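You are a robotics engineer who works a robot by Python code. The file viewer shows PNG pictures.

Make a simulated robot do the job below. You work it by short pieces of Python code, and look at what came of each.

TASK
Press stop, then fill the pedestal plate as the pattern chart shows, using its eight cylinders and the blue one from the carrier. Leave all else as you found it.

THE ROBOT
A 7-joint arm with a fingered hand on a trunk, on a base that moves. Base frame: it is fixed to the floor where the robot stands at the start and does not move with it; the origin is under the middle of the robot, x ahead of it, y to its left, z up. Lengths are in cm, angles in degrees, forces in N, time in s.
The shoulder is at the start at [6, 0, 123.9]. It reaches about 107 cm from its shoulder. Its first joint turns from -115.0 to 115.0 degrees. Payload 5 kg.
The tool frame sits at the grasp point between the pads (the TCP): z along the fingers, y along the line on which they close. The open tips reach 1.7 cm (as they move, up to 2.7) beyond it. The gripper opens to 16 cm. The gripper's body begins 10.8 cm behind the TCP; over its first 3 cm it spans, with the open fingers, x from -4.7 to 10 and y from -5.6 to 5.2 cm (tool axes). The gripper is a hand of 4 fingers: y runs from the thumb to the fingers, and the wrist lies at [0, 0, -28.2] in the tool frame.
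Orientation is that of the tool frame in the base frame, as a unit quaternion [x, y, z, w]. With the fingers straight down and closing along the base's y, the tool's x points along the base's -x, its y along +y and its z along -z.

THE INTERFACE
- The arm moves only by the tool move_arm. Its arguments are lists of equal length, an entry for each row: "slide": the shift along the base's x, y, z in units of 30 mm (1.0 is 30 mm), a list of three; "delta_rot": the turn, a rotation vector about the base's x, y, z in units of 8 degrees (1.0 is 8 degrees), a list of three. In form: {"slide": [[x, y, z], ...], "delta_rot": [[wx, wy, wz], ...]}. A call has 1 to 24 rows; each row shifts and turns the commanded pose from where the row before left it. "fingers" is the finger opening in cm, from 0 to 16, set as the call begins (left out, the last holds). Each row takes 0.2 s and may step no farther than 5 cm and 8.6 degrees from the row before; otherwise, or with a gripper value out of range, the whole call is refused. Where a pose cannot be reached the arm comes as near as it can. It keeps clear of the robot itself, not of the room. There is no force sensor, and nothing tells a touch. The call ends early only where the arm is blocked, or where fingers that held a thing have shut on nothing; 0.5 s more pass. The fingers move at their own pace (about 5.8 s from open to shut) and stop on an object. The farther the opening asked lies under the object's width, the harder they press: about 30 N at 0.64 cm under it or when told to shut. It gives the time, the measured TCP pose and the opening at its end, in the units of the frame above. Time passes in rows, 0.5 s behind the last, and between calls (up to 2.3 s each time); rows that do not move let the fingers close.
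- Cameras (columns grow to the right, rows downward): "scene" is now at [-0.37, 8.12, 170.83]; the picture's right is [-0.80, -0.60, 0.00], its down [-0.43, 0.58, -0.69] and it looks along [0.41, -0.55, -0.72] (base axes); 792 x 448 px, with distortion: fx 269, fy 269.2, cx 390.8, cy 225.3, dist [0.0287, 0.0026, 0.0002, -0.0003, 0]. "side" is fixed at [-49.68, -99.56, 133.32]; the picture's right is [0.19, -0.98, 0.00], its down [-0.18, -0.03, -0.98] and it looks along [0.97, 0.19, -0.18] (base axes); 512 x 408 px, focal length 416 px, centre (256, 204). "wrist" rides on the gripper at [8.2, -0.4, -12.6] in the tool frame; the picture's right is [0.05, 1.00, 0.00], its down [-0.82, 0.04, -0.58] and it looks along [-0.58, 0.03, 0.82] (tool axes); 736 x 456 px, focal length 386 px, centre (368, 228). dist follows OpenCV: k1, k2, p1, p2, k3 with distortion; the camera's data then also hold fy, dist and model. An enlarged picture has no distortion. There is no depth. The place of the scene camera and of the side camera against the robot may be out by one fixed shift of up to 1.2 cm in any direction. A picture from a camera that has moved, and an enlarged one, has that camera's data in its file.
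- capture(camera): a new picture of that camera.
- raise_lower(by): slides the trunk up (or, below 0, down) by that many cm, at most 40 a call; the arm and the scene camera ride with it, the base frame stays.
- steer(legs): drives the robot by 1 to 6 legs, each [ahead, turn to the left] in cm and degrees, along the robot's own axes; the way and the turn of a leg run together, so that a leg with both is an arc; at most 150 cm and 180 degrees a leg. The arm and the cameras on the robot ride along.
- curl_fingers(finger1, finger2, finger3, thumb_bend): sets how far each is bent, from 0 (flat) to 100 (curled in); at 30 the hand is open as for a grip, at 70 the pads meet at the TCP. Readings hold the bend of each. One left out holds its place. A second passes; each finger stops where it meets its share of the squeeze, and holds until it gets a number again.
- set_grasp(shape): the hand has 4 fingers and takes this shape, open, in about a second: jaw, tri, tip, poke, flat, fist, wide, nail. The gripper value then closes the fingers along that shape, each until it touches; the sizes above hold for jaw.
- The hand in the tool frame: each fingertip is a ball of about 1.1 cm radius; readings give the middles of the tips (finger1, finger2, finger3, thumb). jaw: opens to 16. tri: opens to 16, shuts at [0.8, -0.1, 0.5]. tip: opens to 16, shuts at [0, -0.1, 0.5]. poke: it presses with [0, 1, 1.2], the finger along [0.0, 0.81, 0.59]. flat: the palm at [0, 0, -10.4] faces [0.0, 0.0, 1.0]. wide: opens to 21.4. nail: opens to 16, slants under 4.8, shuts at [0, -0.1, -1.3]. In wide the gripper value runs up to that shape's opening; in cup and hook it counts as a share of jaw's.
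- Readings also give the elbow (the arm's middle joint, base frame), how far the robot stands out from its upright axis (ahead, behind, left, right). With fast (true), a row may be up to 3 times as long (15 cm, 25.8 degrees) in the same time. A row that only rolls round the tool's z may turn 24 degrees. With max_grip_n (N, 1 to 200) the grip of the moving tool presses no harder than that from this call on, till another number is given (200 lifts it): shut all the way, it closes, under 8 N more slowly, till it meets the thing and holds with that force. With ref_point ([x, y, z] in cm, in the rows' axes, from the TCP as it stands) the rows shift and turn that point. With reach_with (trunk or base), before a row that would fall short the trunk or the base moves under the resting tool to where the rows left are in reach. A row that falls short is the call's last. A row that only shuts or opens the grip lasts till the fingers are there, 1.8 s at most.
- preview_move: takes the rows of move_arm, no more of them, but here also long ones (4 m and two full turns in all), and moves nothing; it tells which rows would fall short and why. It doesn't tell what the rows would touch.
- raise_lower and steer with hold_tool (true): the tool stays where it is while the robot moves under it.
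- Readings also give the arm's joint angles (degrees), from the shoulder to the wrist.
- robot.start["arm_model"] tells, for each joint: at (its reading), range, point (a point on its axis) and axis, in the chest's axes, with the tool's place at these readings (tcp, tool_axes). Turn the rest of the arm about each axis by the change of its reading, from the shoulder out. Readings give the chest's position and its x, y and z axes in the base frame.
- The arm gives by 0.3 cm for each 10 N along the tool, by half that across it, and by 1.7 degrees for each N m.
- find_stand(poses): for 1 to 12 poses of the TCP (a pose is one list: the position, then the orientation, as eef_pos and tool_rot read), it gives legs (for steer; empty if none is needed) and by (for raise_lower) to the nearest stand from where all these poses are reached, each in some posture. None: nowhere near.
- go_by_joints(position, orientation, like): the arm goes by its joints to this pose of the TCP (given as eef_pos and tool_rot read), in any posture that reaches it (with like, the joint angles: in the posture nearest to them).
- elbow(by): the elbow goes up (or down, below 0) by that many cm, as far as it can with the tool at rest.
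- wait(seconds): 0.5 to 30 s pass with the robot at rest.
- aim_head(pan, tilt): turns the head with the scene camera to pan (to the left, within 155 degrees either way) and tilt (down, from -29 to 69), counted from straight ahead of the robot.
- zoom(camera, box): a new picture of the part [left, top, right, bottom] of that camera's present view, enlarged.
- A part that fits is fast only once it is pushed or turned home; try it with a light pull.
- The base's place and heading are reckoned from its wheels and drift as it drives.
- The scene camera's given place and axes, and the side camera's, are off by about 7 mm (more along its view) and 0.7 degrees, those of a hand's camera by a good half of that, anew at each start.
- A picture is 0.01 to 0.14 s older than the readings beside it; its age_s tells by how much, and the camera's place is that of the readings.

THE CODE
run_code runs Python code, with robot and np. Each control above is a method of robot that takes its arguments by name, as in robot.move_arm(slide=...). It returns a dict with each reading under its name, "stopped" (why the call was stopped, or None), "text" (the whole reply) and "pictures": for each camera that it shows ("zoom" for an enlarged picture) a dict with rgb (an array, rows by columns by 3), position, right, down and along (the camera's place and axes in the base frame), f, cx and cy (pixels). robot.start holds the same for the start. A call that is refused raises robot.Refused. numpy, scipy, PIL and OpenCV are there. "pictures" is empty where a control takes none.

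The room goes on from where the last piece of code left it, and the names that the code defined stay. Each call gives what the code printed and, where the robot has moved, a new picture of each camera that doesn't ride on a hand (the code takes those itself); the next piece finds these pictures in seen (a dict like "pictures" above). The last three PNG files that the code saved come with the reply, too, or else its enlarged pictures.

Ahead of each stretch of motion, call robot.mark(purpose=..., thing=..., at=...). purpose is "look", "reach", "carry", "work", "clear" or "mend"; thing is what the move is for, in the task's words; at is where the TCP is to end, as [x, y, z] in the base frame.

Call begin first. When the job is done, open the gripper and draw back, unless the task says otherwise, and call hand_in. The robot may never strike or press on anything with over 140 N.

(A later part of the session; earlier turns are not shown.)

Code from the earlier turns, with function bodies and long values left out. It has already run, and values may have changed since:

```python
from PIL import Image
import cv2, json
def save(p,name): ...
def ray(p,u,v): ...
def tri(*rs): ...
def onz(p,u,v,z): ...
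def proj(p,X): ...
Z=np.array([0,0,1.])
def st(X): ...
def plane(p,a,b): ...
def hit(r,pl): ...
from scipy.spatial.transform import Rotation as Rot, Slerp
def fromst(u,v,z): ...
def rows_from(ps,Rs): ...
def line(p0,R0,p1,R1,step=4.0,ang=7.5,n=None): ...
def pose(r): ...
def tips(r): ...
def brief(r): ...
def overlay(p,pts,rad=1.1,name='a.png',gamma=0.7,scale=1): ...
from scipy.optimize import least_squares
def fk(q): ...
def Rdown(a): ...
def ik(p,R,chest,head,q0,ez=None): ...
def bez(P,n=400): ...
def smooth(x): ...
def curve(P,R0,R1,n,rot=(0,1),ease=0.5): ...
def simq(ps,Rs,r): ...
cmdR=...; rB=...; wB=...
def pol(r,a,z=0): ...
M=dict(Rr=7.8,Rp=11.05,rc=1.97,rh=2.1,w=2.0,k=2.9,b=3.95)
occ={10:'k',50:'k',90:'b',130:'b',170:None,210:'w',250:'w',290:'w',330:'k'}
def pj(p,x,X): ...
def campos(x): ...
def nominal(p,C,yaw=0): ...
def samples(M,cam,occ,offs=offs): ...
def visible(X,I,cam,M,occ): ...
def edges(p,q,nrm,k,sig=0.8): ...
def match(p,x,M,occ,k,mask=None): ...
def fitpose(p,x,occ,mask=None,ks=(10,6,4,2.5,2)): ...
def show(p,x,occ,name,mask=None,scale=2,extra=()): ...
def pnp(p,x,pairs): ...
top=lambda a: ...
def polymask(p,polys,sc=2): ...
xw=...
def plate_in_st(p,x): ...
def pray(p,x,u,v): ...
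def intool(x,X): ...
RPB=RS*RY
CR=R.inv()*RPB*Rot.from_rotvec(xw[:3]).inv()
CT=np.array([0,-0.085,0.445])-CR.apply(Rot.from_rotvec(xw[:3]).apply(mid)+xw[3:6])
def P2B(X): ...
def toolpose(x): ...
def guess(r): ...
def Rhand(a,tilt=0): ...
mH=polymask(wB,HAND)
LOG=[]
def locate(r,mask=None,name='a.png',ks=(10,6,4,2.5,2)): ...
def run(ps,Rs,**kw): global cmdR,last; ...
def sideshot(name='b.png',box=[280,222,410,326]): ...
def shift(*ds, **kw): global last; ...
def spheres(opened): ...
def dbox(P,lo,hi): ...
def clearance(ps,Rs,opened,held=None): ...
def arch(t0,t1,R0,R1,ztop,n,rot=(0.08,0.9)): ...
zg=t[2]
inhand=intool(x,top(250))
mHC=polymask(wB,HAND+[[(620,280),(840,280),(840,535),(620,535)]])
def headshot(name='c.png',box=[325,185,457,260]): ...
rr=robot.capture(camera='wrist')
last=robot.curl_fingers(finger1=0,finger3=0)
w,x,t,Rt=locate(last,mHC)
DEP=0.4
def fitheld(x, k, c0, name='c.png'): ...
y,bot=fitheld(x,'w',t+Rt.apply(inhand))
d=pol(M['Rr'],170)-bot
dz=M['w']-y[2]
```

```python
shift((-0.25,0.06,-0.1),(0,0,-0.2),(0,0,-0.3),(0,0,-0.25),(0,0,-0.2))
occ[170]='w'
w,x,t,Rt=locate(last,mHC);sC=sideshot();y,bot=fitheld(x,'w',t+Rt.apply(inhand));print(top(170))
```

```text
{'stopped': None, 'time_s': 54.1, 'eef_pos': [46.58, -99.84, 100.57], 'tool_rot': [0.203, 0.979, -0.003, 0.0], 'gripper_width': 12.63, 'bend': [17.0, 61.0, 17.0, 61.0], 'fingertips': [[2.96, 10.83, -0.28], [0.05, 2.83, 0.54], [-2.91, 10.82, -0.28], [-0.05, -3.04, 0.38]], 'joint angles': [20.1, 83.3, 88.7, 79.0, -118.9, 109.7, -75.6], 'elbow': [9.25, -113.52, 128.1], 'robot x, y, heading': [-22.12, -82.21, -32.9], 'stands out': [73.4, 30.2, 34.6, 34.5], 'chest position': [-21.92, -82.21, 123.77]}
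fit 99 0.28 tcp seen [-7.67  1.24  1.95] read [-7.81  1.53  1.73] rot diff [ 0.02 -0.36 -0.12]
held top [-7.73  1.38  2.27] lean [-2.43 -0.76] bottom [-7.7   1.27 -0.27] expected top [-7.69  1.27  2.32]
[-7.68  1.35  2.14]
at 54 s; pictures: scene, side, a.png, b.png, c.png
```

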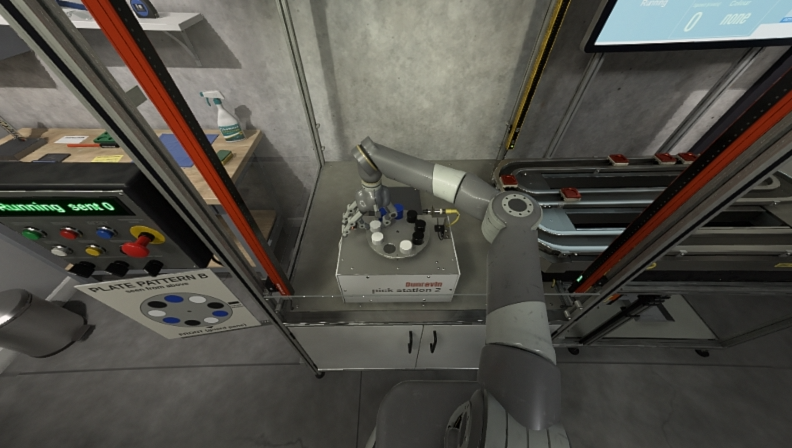

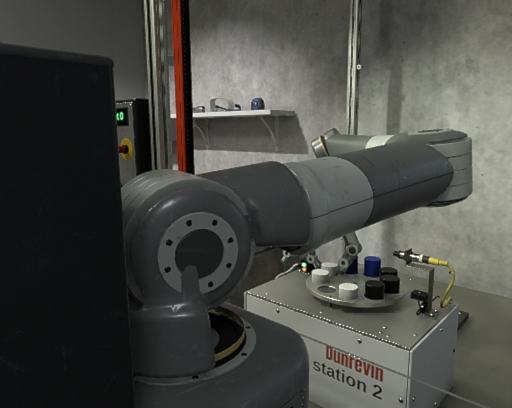

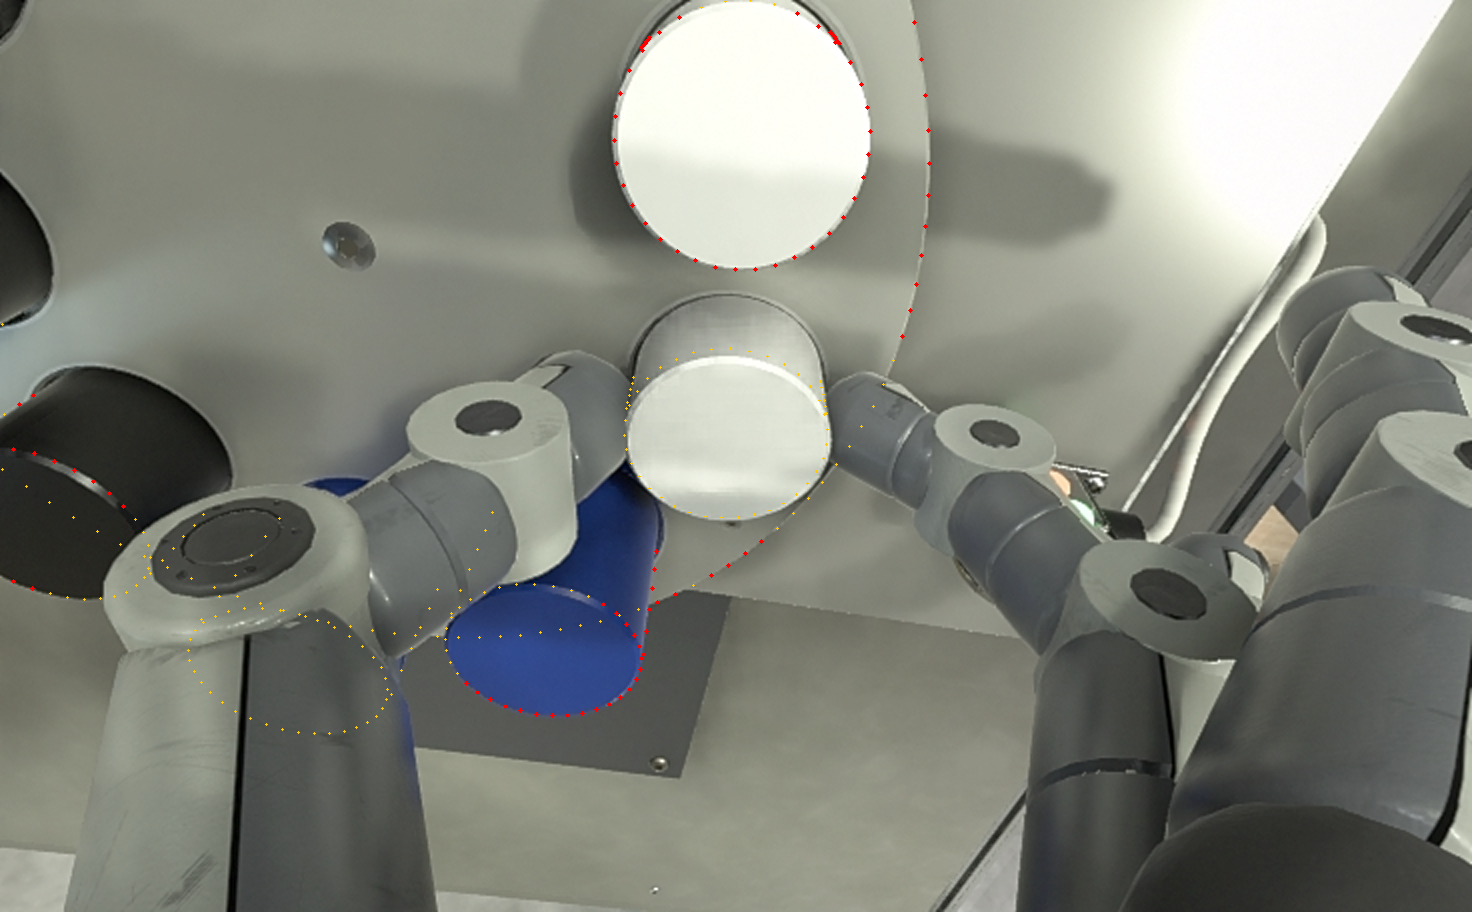

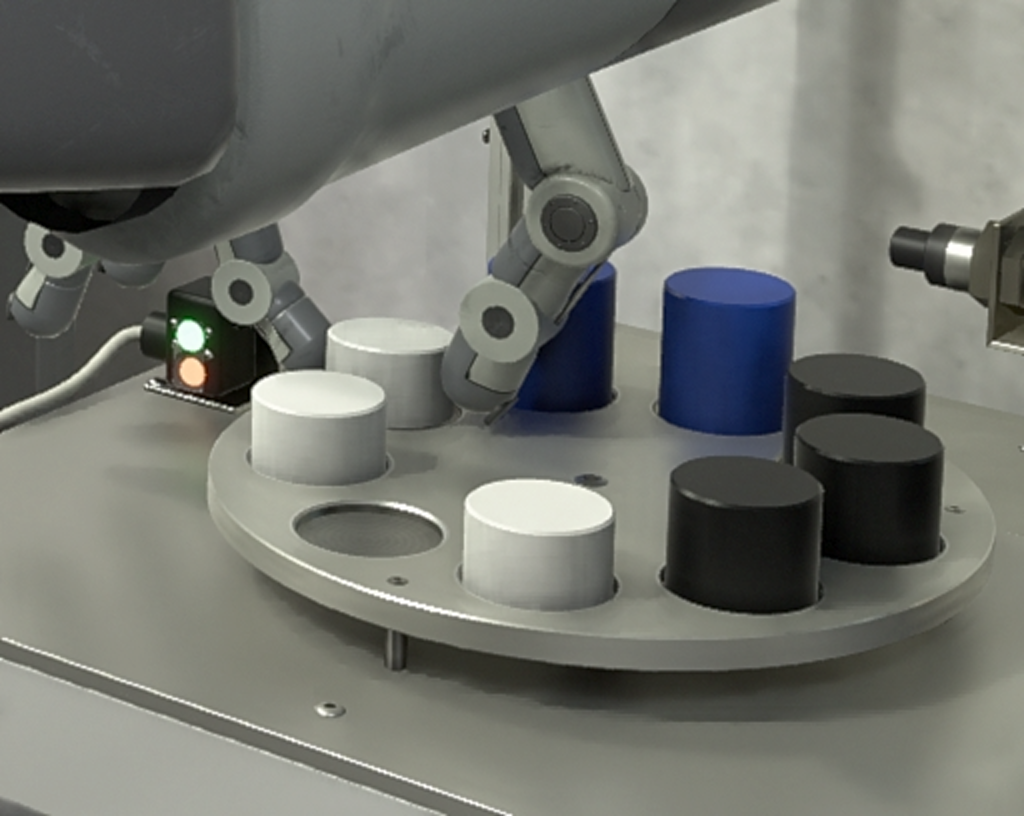

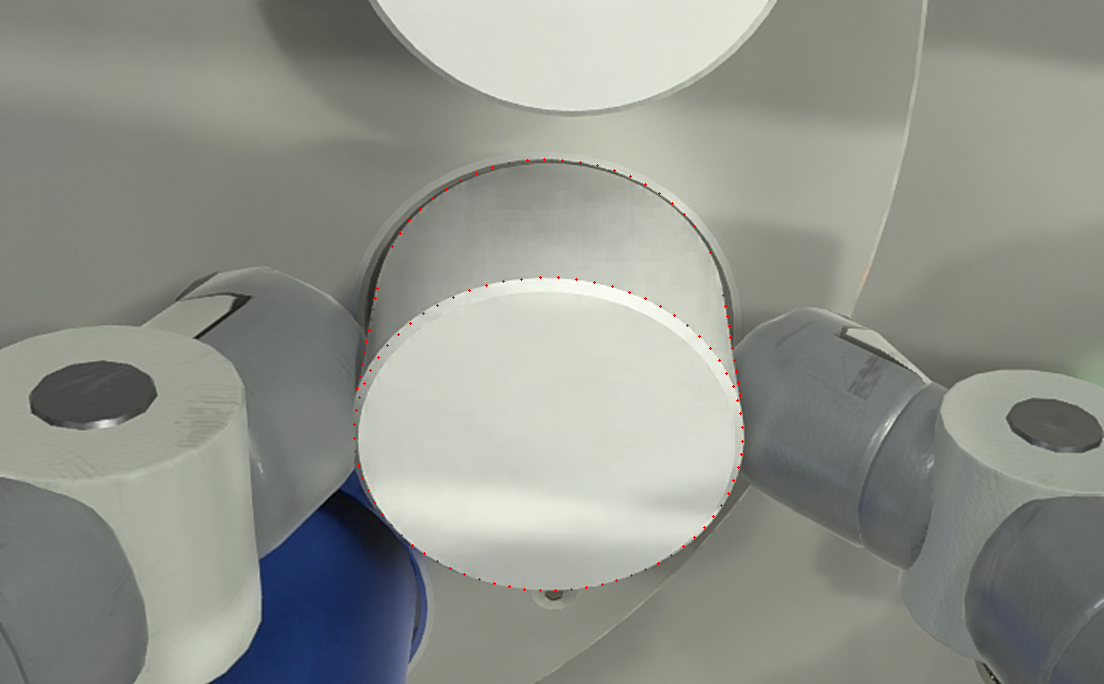

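```python
shift((-0.01,0.16,0),(0,0,-0.05))
w,x,t,Rt=locate(last,mHC,name=None);sC=sideshot();y,bot=fitheld(x,'w',t+Rt.apply(inhand));print(top(170))
```

```text
{'stopped': None, 'time_s': 54.6, 'eef_pos': [46.55, -99.75, 100.52], 'tool_rot': [0.203, 0.979, -0.003, 0.001], 'gripper_width': 12.63, 'bend': [17.0, 61.0, 17.0, 61.0], 'fingertips': [[2.96, 10.83, -0.28], [0.05, 2.83, 0.54], [-2.91, 10.82, -0.28], [-0.05, -3.04, 0.38]], 'joint angles': [20.0, 83.3, 88.6, 78.7, -118.8, 109.7, -75.8], 'elbow': [9.49, -113.69, 128.05], 'robot x, y, heading': [-22.12, -82.21, -32.9], 'stands out': [73.5, 30.2, 34.6, 34.5], 'chest position': [-21.92, -82.2, 123.76]}
fit 99 0.3 tcp seen [-7.67  1.29  1.91] read [-7.87  1.46  1.68] rot diff [-0.22 -0.34 -0.09]
held top [-7.73  1.44  2.24] lean [-4.41 -0.81] bottom [-7.69  1.25 -0.28] expected top [-7.69  1.33  2.29]
[-7.68  1.35  2.14]
at 55 s; pictures: scene, side, b.png, c.png
```

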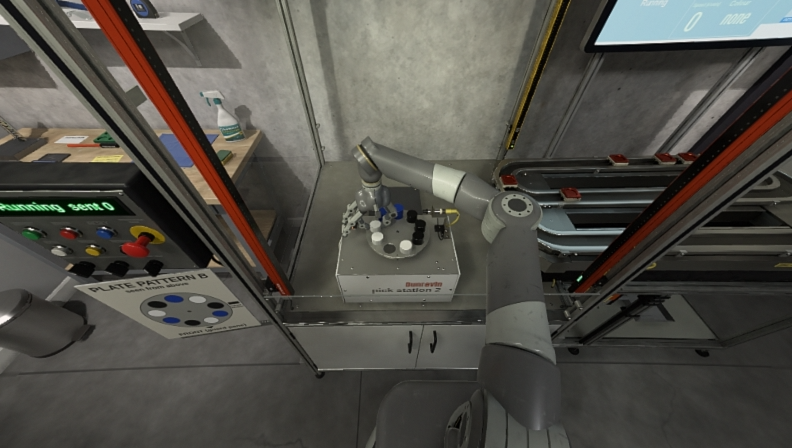

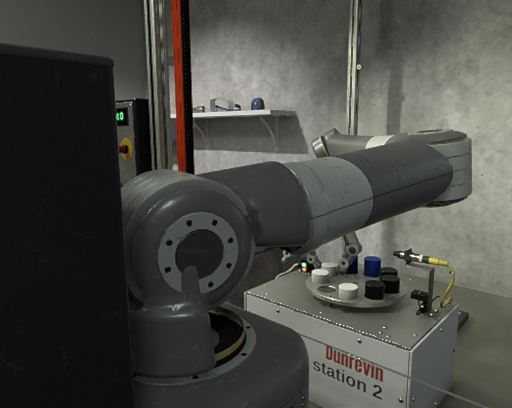

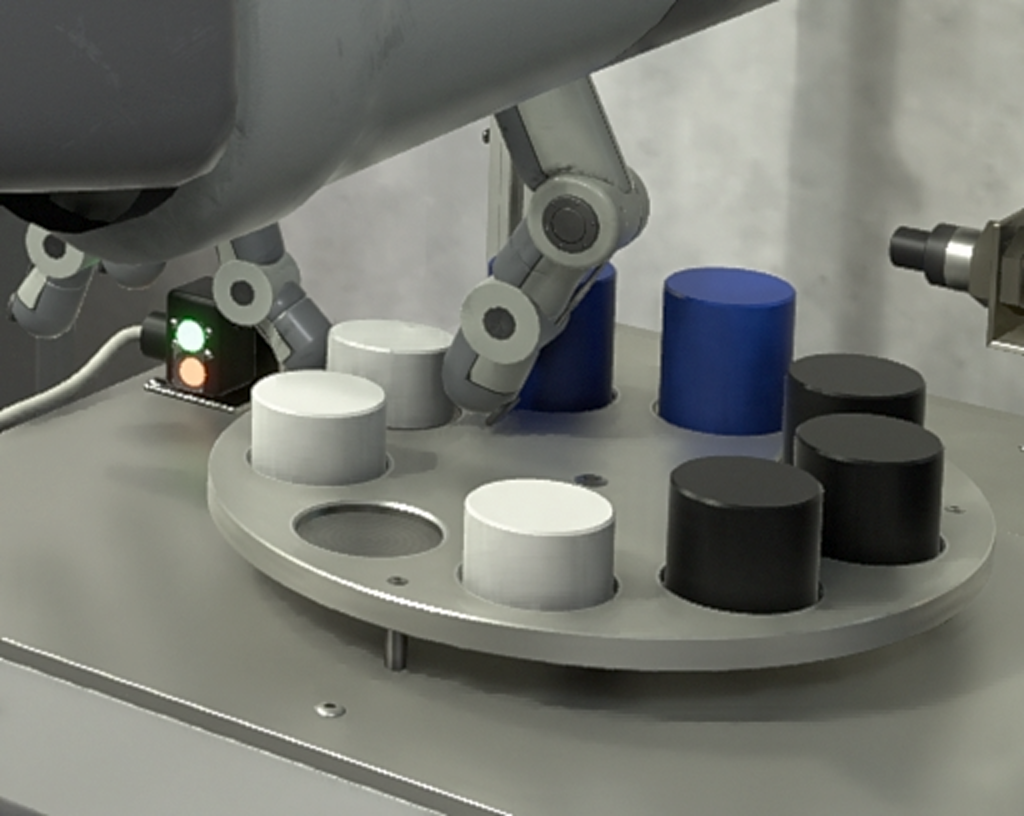

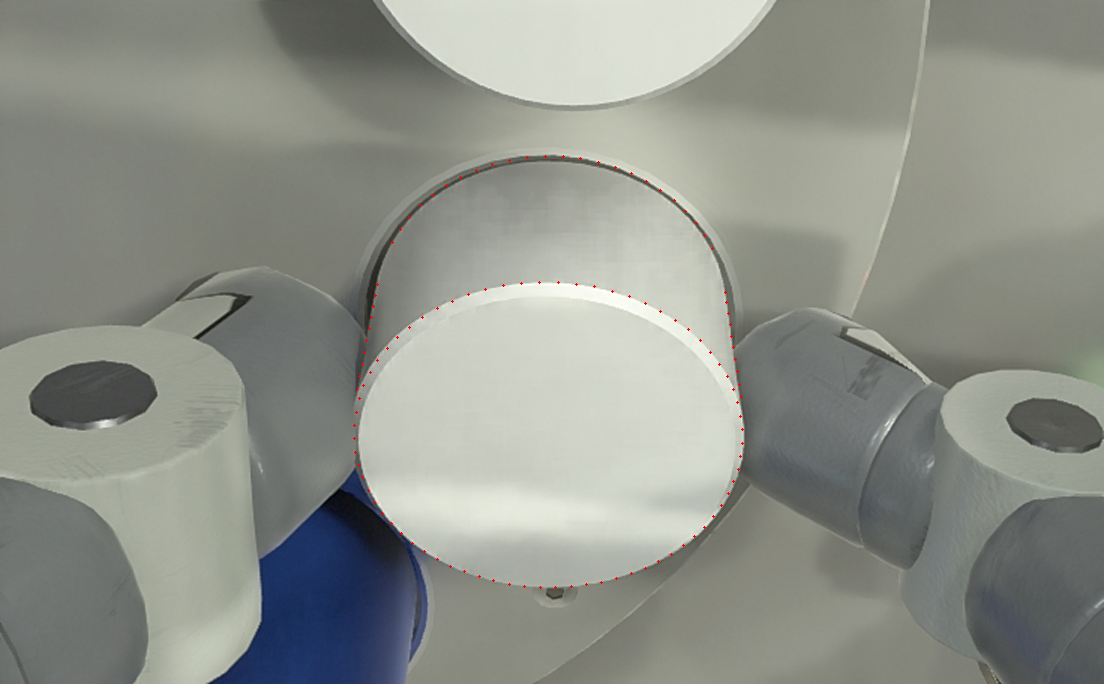

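```python
robot.mark(purpose='mend',thing='white cylinder caught on the rim of the left pocket',at=P2B(pol(M['Rr'],170,zg)).round(1).tolist())
shift((0,0,0.3),(0,0.06,0.05))
w,x,t,Rt=locate(last,mHC,name=None);sC=sideshot(box=[298,245,383,313]);y,bot=fitheld(x,'w',t+Rt.apply(inhand));print(top(170))
```

```text
{'stopped': None, 'time_s': 55.5, 'eef_pos': [46.66, -99.87, 100.73], 'tool_rot': [0.202, 0.979, -0.003, 0.0], 'gripper_width': 12.63, 'bend': [17.0, 61.0, 17.0, 61.0], 'fingertips': [[2.96, 10.83, -0.28], [0.08, 2.87, 0.61], [-2.91, 10.82, -0.28], [-0.05, -3.04, 0.38]], 'joint angles': [19.8, 83.0, 88.6, 78.4, -118.6, 109.7, -76.0], 'elbow': [9.7, -113.45, 128.59], 'robot x, y, heading': [-22.13, -82.2, -32.9], 'stands out': [73.6, 30.2, 34.6, 34.5], 'chest position': [-21.91, -82.2, 123.76]}
fit 97 0.23 tcp seen [-7.7   1.41  2.04] read [-7.83  1.61  1.89] rot diff [ 0.08 -0.42 -0.22]
held top [-7.77  1.54  2.3 ] lean [ 0.38 -0.87] bottom [-7.73  1.56 -0.24] expected top [-7.71  1.45  2.42]
[-7.68  1.35  2.14]
at 55 s; pictures: scene, side, b.png, c.png
```

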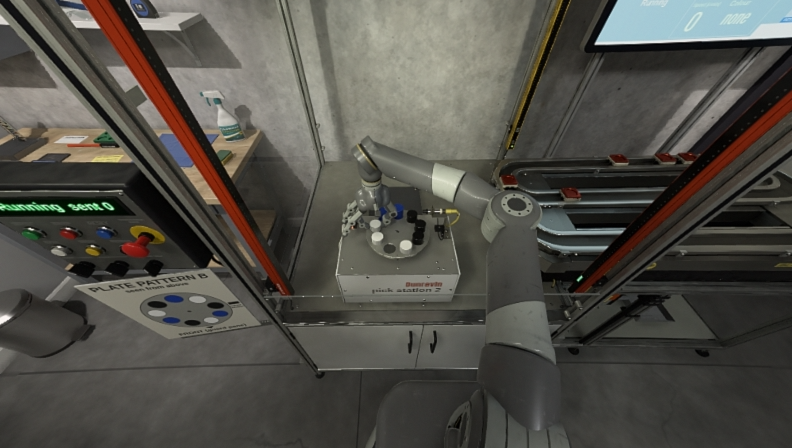

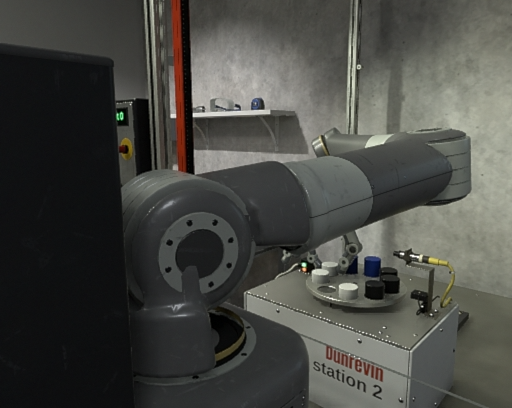

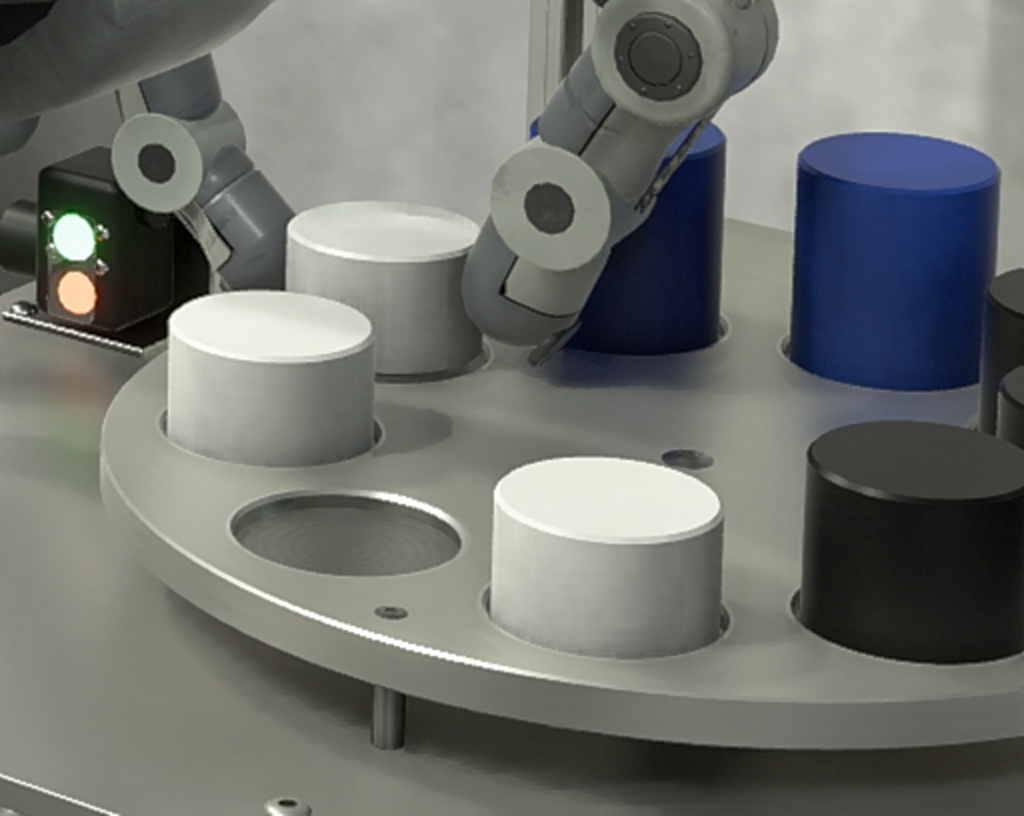

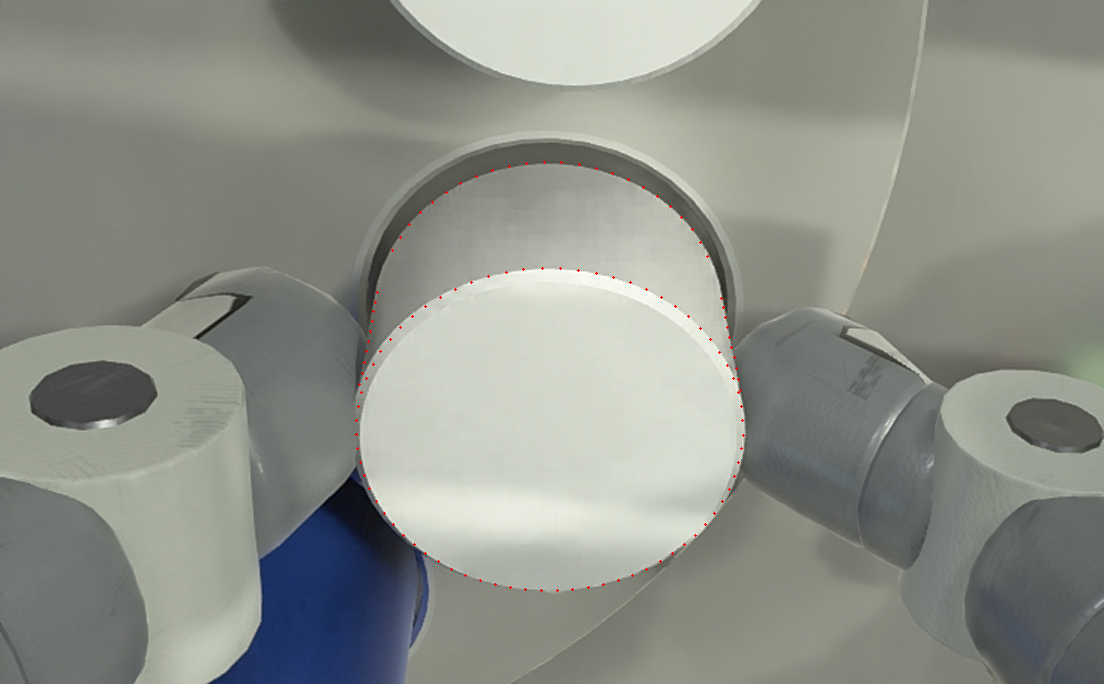

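```python
DEP=0.3
shift((0.03,-0.11,0))
w,x,t,Rt=locate(last,mHC,name=None);c_=t+Rt.apply(inhand);err=(c_-top(170));print('err',err)
if np.linalg.norm(err[:2])<0.06:
    shift((0,0,-0.2),(0,0,-0.15))
    w,x,t,Rt=locate(last,mHC,name=None)
sC=sideshot(box=[298,245,383,313]);y,bot=fitheld(x,'w',t+Rt.apply(inhand));print(top(170))
```

```text
{'stopped': None, 'time_s': 55.9, 'eef_pos': [46.68, -99.93, 100.81], 'tool_rot': [0.202, 0.979, -0.003, 0.001], 'gripper_width': 12.63, 'bend': [17.0, 61.0, 17.0, 61.0], 'fingertips': [[2.96, 10.83, -0.28], [0.08, 2.87, 0.61], [-2.91, 10.82, -0.28], [-0.05, -3.04, 0.38]], 'joint angles': [19.9, 82.9, 88.6, 78.7, -118.6, 109.8, -75.8], 'elbow': [9.58, -113.13, 128.59], 'robot x, y, heading': [-22.12, -82.21, -32.9], 'stands out': [73.5, 30.2, 34.7, 34.5], 'chest position': [-21.91, -82.2, 123.76]}
fit 98 0.27 tcp seen [-7.72  1.36  2.13] read [-7.79  1.66  1.97] rot diff [-0.06 -0.49 -0.26]
err [-0.05  0.04  0.37]
held top [-7.77  1.44  2.45] lean [-0.24 -0.98] bottom [-7.73  1.43  0.02] expected top [-7.73  1.39  2.51]
[-7.68  1.35  2.14]
at 56 s; pictures: scene, side, b.png, c.png
```

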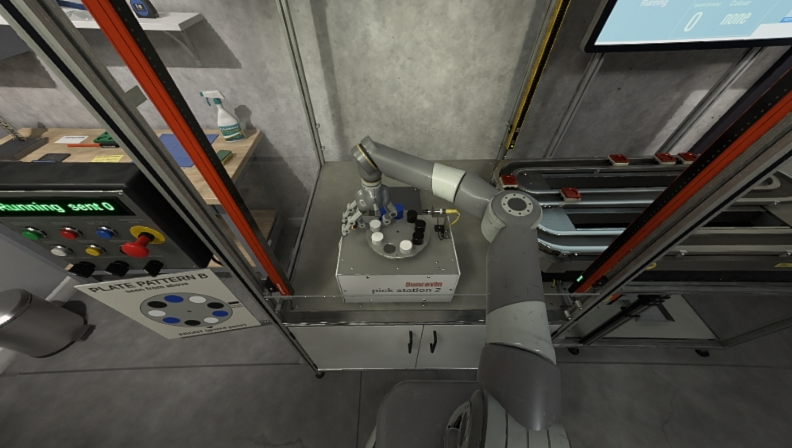

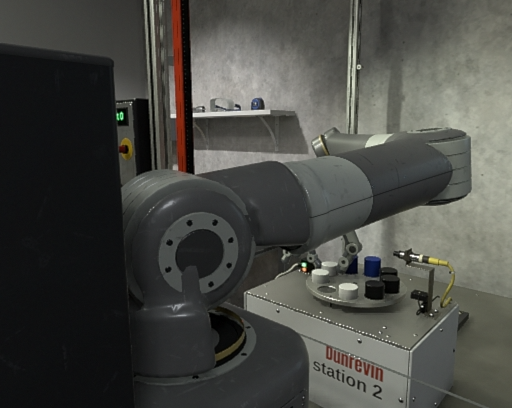

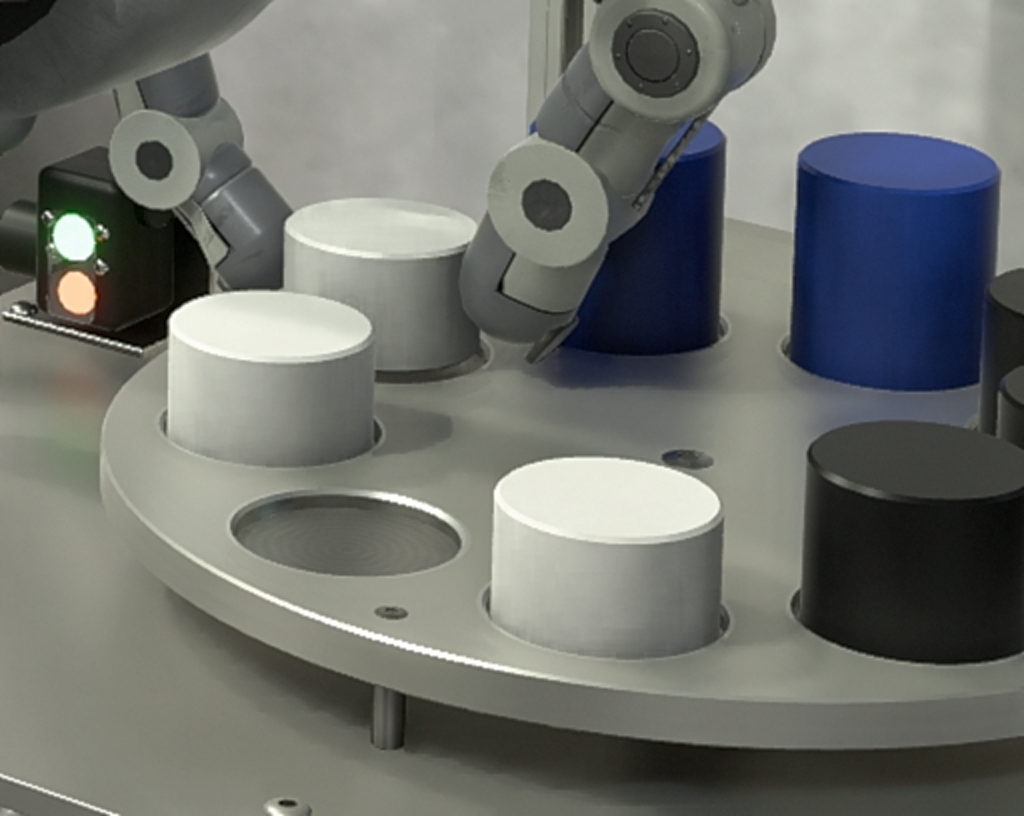

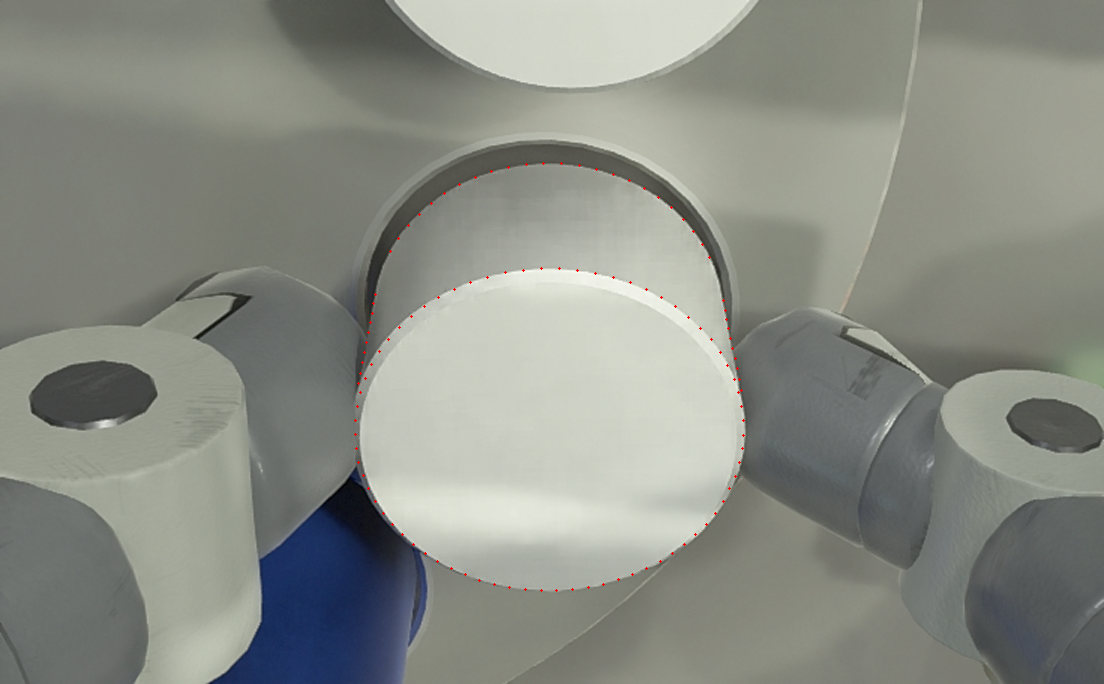

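```python
robot.mark(purpose='carry',thing='white cylinder into the left pocket',at=P2B(pol(M['Rr'],170,zg)).round(1).tolist())
shift((0.04,0,-0.1),(0,0,-0.18),(0,0,-0.14))
w,x,t,Rt=locate(last,mHC,name=None)
sC=sideshot(box=[298,245,383,313]);y,bot=fitheld(x,'w',t+Rt.apply(inhand));print(top(170))
```

```text
{'stopped': None, 'time_s': 57.0, 'eef_pos': [46.48, -99.93, 100.38], 'tool_rot': [0.204, 0.979, -0.003, 0.001], 'gripper_width': 12.63, 'bend': [17.0, 61.0, 17.0, 61.0], 'fingertips': [[2.96, 10.83, -0.28], [0.08, 2.87, 0.61], [-2.91, 10.82, -0.28], [-0.05, -3.04, 0.38]], 'joint angles': [20.0, 83.2, 88.4, 78.8, -118.6, 109.3, -75.6], 'elbow': [9.44, -113.47, 128.25], 'robot x, y, heading': [-22.12, -82.2, -32.9], 'stands out': [73.5, 30.2, 34.6, 34.5], 'chest position': [-21.91, -82.21, 123.76]}
fit 100 0.26 tcp seen [-7.62  1.28  1.77] read [-7.68  1.5   1.54] rot diff [-0.21 -0.47 -0.04]
held top [-7.68  1.36  2.1 ] lean [-0.45 -0.84] bottom [-7.64  1.34 -0.34] expected top [-7.64  1.31  2.15]
[-7.68  1.35  2.14]
at 57 s; pictures: scene, side, b.png, c.png
```

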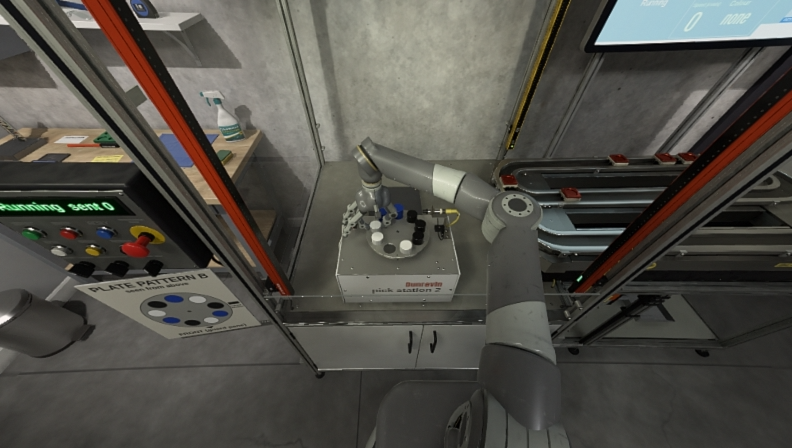

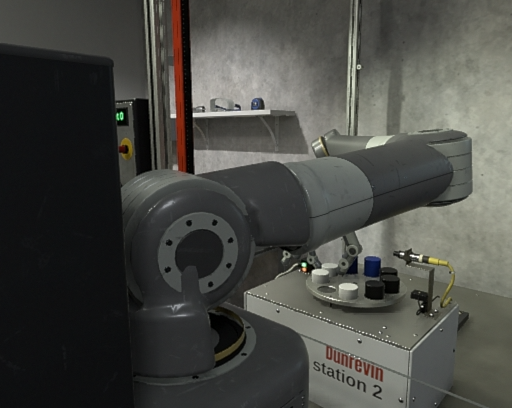

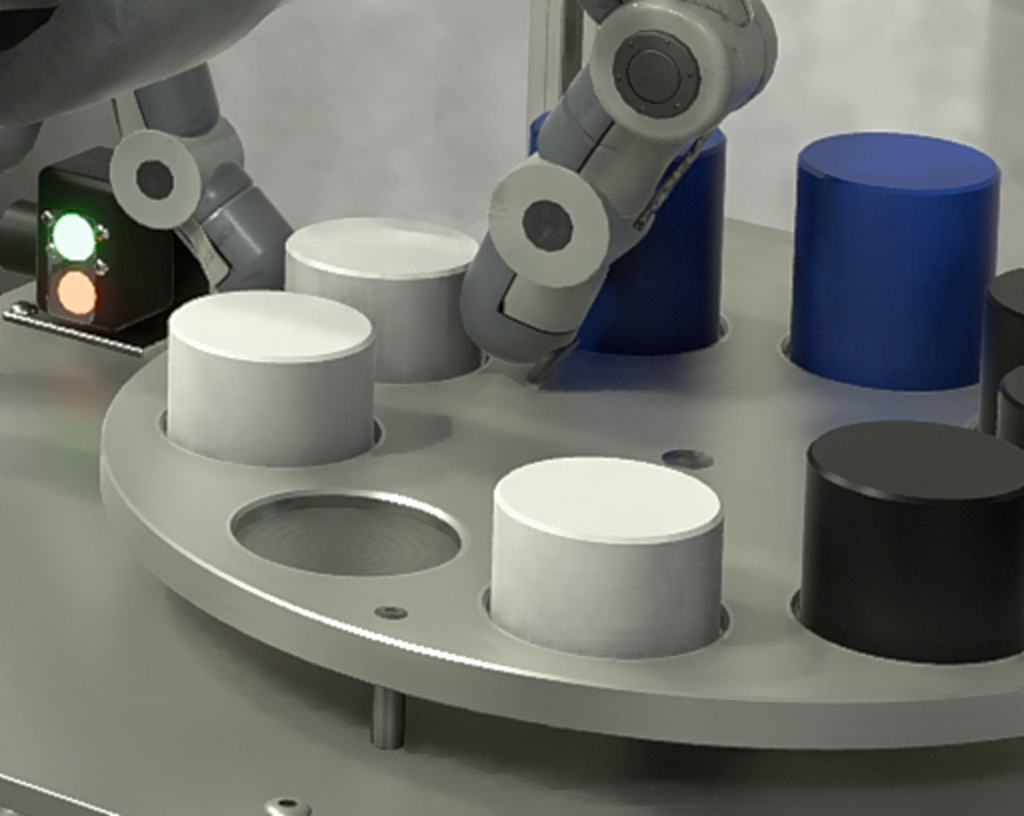

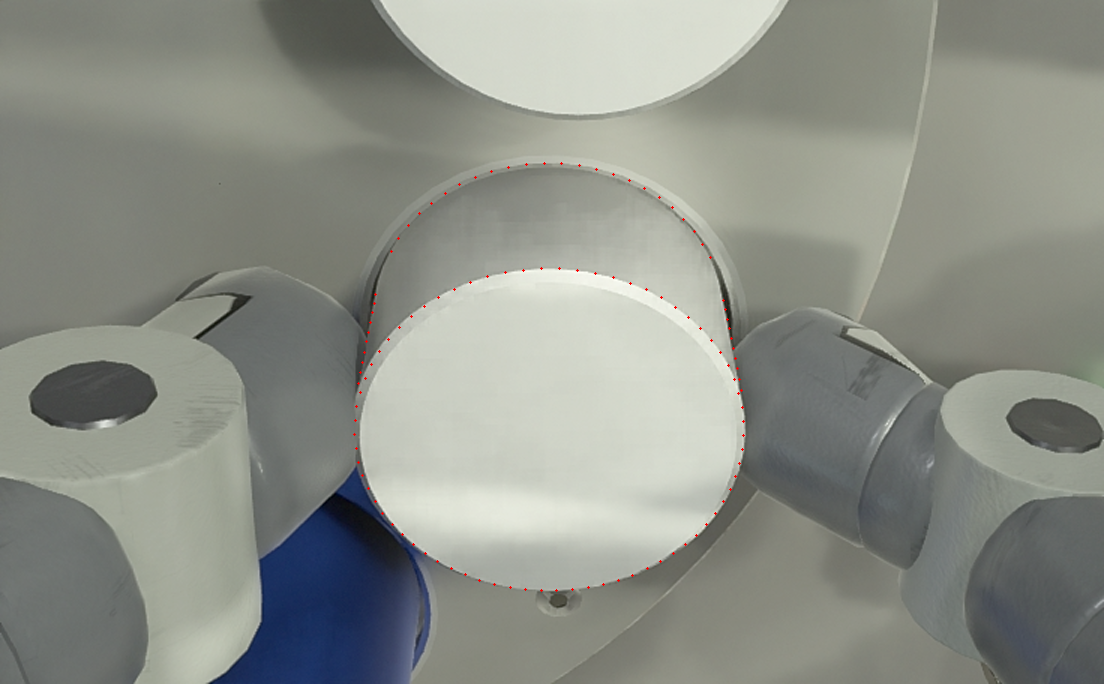

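```python
SC=1.024
A_=[];
for w_,x_,r_,o_ in [(wB,xw,rB,None)]+LOG:
    A_.append(np.array(r_['eef_pos'])-RPB.apply(SC*toolpose(x_)[0]))
A_=np.array(A_);print(st(A_));PC=A_[:5].mean(0)
def P2B(X): return PC+RPB.apply(SC*np.array(X,float))
def B2P(p): return RPB.inv().apply(p-PC)/SC
def guess(r):
    p,R=pose(r);Rc=(R*CR).inv();return np.r_[(Rc*RPB).as_rotvec(),Rc.apply((PC-p)/SC-R.apply(CT))]
def locate(r,mask=None,name='a.png',ks=(10,6,4,2.5,2)):
    w=robot.capture(camera='wrist')['pictures']['wrist'];mask=mH if mask is None else mask
    x,n_,e_=fitpose(w,guess(r),occ,mask,ks);t,Rt=toolpose(x);p,R=pose(r)
    print('fit',n_,round(e_,2),'tcp seen',t,'read',B2P(p),'rot diff',np.degrees((Rt*(RPB.inv()*R).inv()).as_rotvec()))
    LOG.append((w,x,r,dict(occ)))
    if name: show(w,x,occ,name,mask)
    return w,x,t,Rt
g=pol(M['Rr'],50,2.35)
ps,Rs=arch(t,g,cmdR,Rhand(230),9.3,15,rot=(0.2,0.8))
print(clearance(ps,Rs,True))
robot.mark(purpose='clear',thing='white cylinder in the left pocket',at=last['eef_pos'])
last=robot.curl_fingers(finger1=0,finger2=56,finger3=0,thumb_bend=56);brief(last)
w,x,t,Rt=locate(last)
```

```text
[[67.79 90.89 98.59]
 [67.88 90.9  98.5 ]
 [67.84 90.97 98.65]
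 [67.83 90.92 98.51]
 [67.82 90.76 98.56]
 [67.8  90.93 98.58]
 [67.73 90.8  98.57]
 [67.8  90.83 98.64]
 [67.86 90.94 98.63]
 [67.87 90.85 98.57]]
max step 2.113501545108405 5.99308641975309
{10: 2.29, 50: 0.65, 90: 2.28, 130: 0.87, 170: 0.64, 210: 0.82, 290: 0.82, 330: 2.91, 'left': 0.23, 'sensor': 3.02}
{'stopped': None, 'time_s': 58.2, 'eef_pos': [46.5, -99.92, 100.36], 'tool_rot': [0.202, 0.979, -0.004, 0.001], 'gripper_width': 15.13, 'bend': [4.0, 56.0, 4.0, 56.0], 'fingertips': [[3.03, 12.36, -1.26], [-0.01, 3.9, 0.61], [-2.97, 12.24, -1.26], [0.03, -3.97, 0.45]], 'joint angles': [20.0, 83.2, 88.3, 78.8, -118.6, 109.3, -75.6], 'elbow': [9.44, -113.47, 128.25], 'robot x, y, heading': [-22.12, -82.2, -32.9], 'stands out': [73.5, 30.2, 36.2, 34.5], 'chest position': [-21.91, -82.2, 123.76]}
fit 116 0.28 tcp seen [-7.66  1.34  1.74] read [-7.6   1.25  1.76] rot diff [-0.24 -0.33 -0.21]
at 58 s; pictures: scene, side, a.png
```

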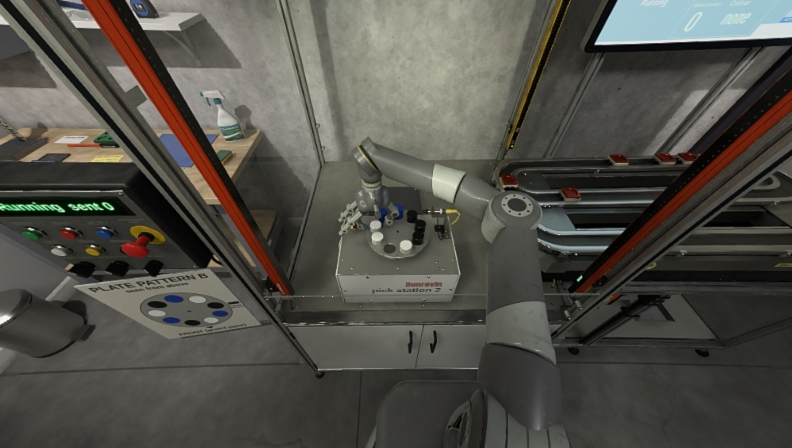

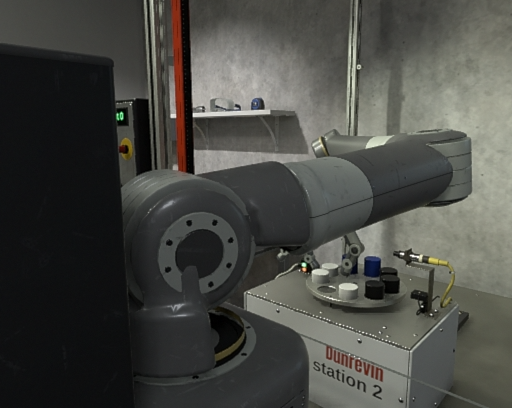

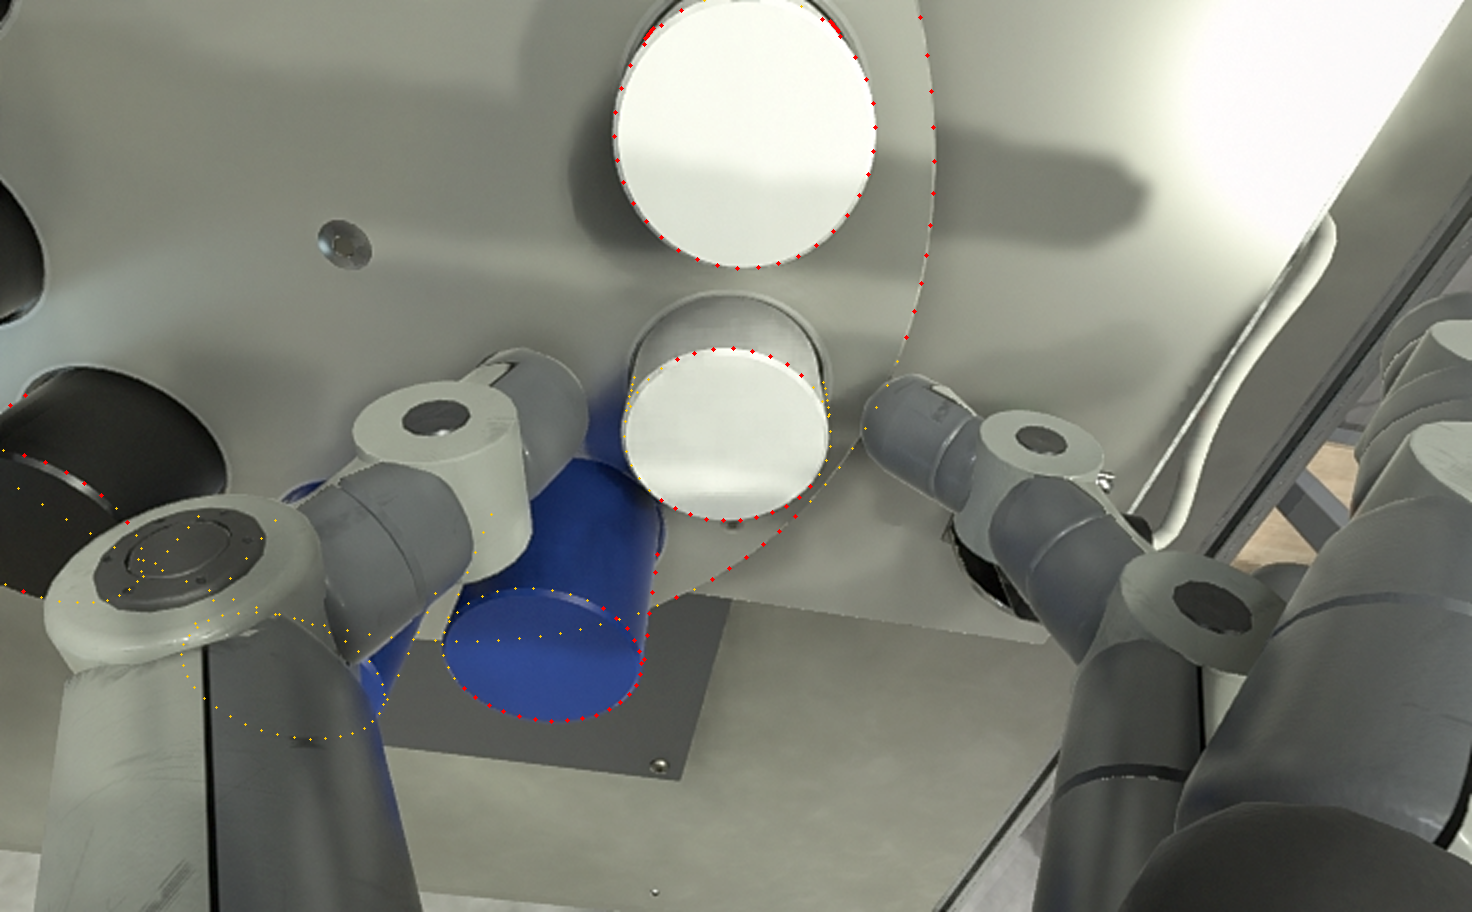

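```python
def spheres(opened):
    o=1.0 if opened else 0
    S=[(0,-3.04-o,0.38,1.3),(0,-4.2-o,-2,1.55),(0,-6.2-o,-5.2,1.7),(0,2.9+o,.62,1.1),(0,4.6+o,-1.2,1.4),(0,6.3+o,-4.5,1.6),(9,-0.4,-13,2.2)]
    f=last['fingertips'][0]
    for s in(-3,3): S+=[(s,f[1],f[2],1.15),(s,10.2,-3.0,1.4),(s,7.5,-5.5,1.6),(s,5.5,-8.5,1.5),(s,3.2,-12.5,2.2),(s,-3.2,-12.5,2.2)]
    return np.array(S)
def clearance(ps,Rs,opened,held=None):
    out={}
    for i in range(len(ps)-1):
      for f_ in (0,0.5,1):
        p=ps[i]*(1-f_)+ps[i+1]*f_;R=Slerp([0,1],Rot.concatenate([Rs[i],Rs[i+1]]))(f_)
        S=spheres(opened)
        if held is not None:
            tt=np.linspace(0,2*np.pi,24);S=np.vstack([S,np.stack([2*np.cos(tt),2*np.sin(tt),0*tt+held,0*tt],1)])
        P=B2P(p+R.apply(S[:,:3]));r=S[:,3];D={}
        for a,k in occ.items():
            if k in (None,'x'): continue
            D[a]=np.hypot(np.maximum(0,np.linalg.norm(P[:,:2]-pol(M['Rr'],a)[:2],axis=1)-M['rc']),np.maximum(0,P[:,2]-M[k]))
        D['left']=dbox(P,(-18.3,2.5,-3),(-14.6,6,1.35));D['sensor']=np.minimum(dbox(P,(8,.8,7.5),(11,2.5,9.2)),np.minimum(dbox(P,(10.5,0,6),(21,3.3,10)),dbox(P,(12.8,-1,-3),(21,4,1.5))))
        for k,d in D.items(): out[k]=min(out.get(k,99),round(float((d-r).min()),2))
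    return out
g=pol(M['Rr'],50,2.35)
ps,Rs=arch(t,g,cmdR,Rhand(230),9.3,16,rot=(0.2,0.8))
cl=clearance(ps,Rs,True);print(cl);assert min(cl.values())>0.5
robot.mark(purpose='reach',thing='black cylinder at the back right of the plate',at=P2B(g).round(1).tolist())
run(ps,Rs);print('goal',g)
w,x,t,Rt=locate(last);sC=sideshot()
```

```text
max step 1.978799130385004 5.602213541666667
{10: 2.32, 50: 0.68, 90: 2.32, 130: 0.87, 170: 0.7, 210: 0.67, 290: 1.22, 330: 3.23, 'left': 1.26, 'sensor': 2.85}
{'stopped': None, 'time_s': 61.7, 'eef_pos': [43.53, -113.3, 101.09], 'tool_rot': [-0.145, 0.989, 0.0, 0.0], 'gripper_width': 14.93, 'bend': [5.0, 56.0, 5.0, 56.0], 'fingertips': [[3.05, 12.06, -1.13], [-0.01, 3.9, 0.61], [-2.99, 11.99, -1.13], [0.03, -3.97, 0.45]], 'joint angles': [29.9, 79.7, 84.2, 74.9, -112.0, 105.6, -128.3], 'elbow': [4.01, -117.58, 130.42], 'robot x, y, heading': [-22.13, -82.2, -32.9], 'stands out': [79.7, 30.2, 34.5, 34.5], 'chest position': [-21.9, -82.22, 123.82]}
goal [5.01 5.98 2.35]
fit 187 0.29 tcp seen [4.98 5.95 2.54] read [4.89 6.07 2.47] rot diff [ 0.02 -0.24 -0.09]
at 62 s; pictures: scene, side, a.png, b.png
```

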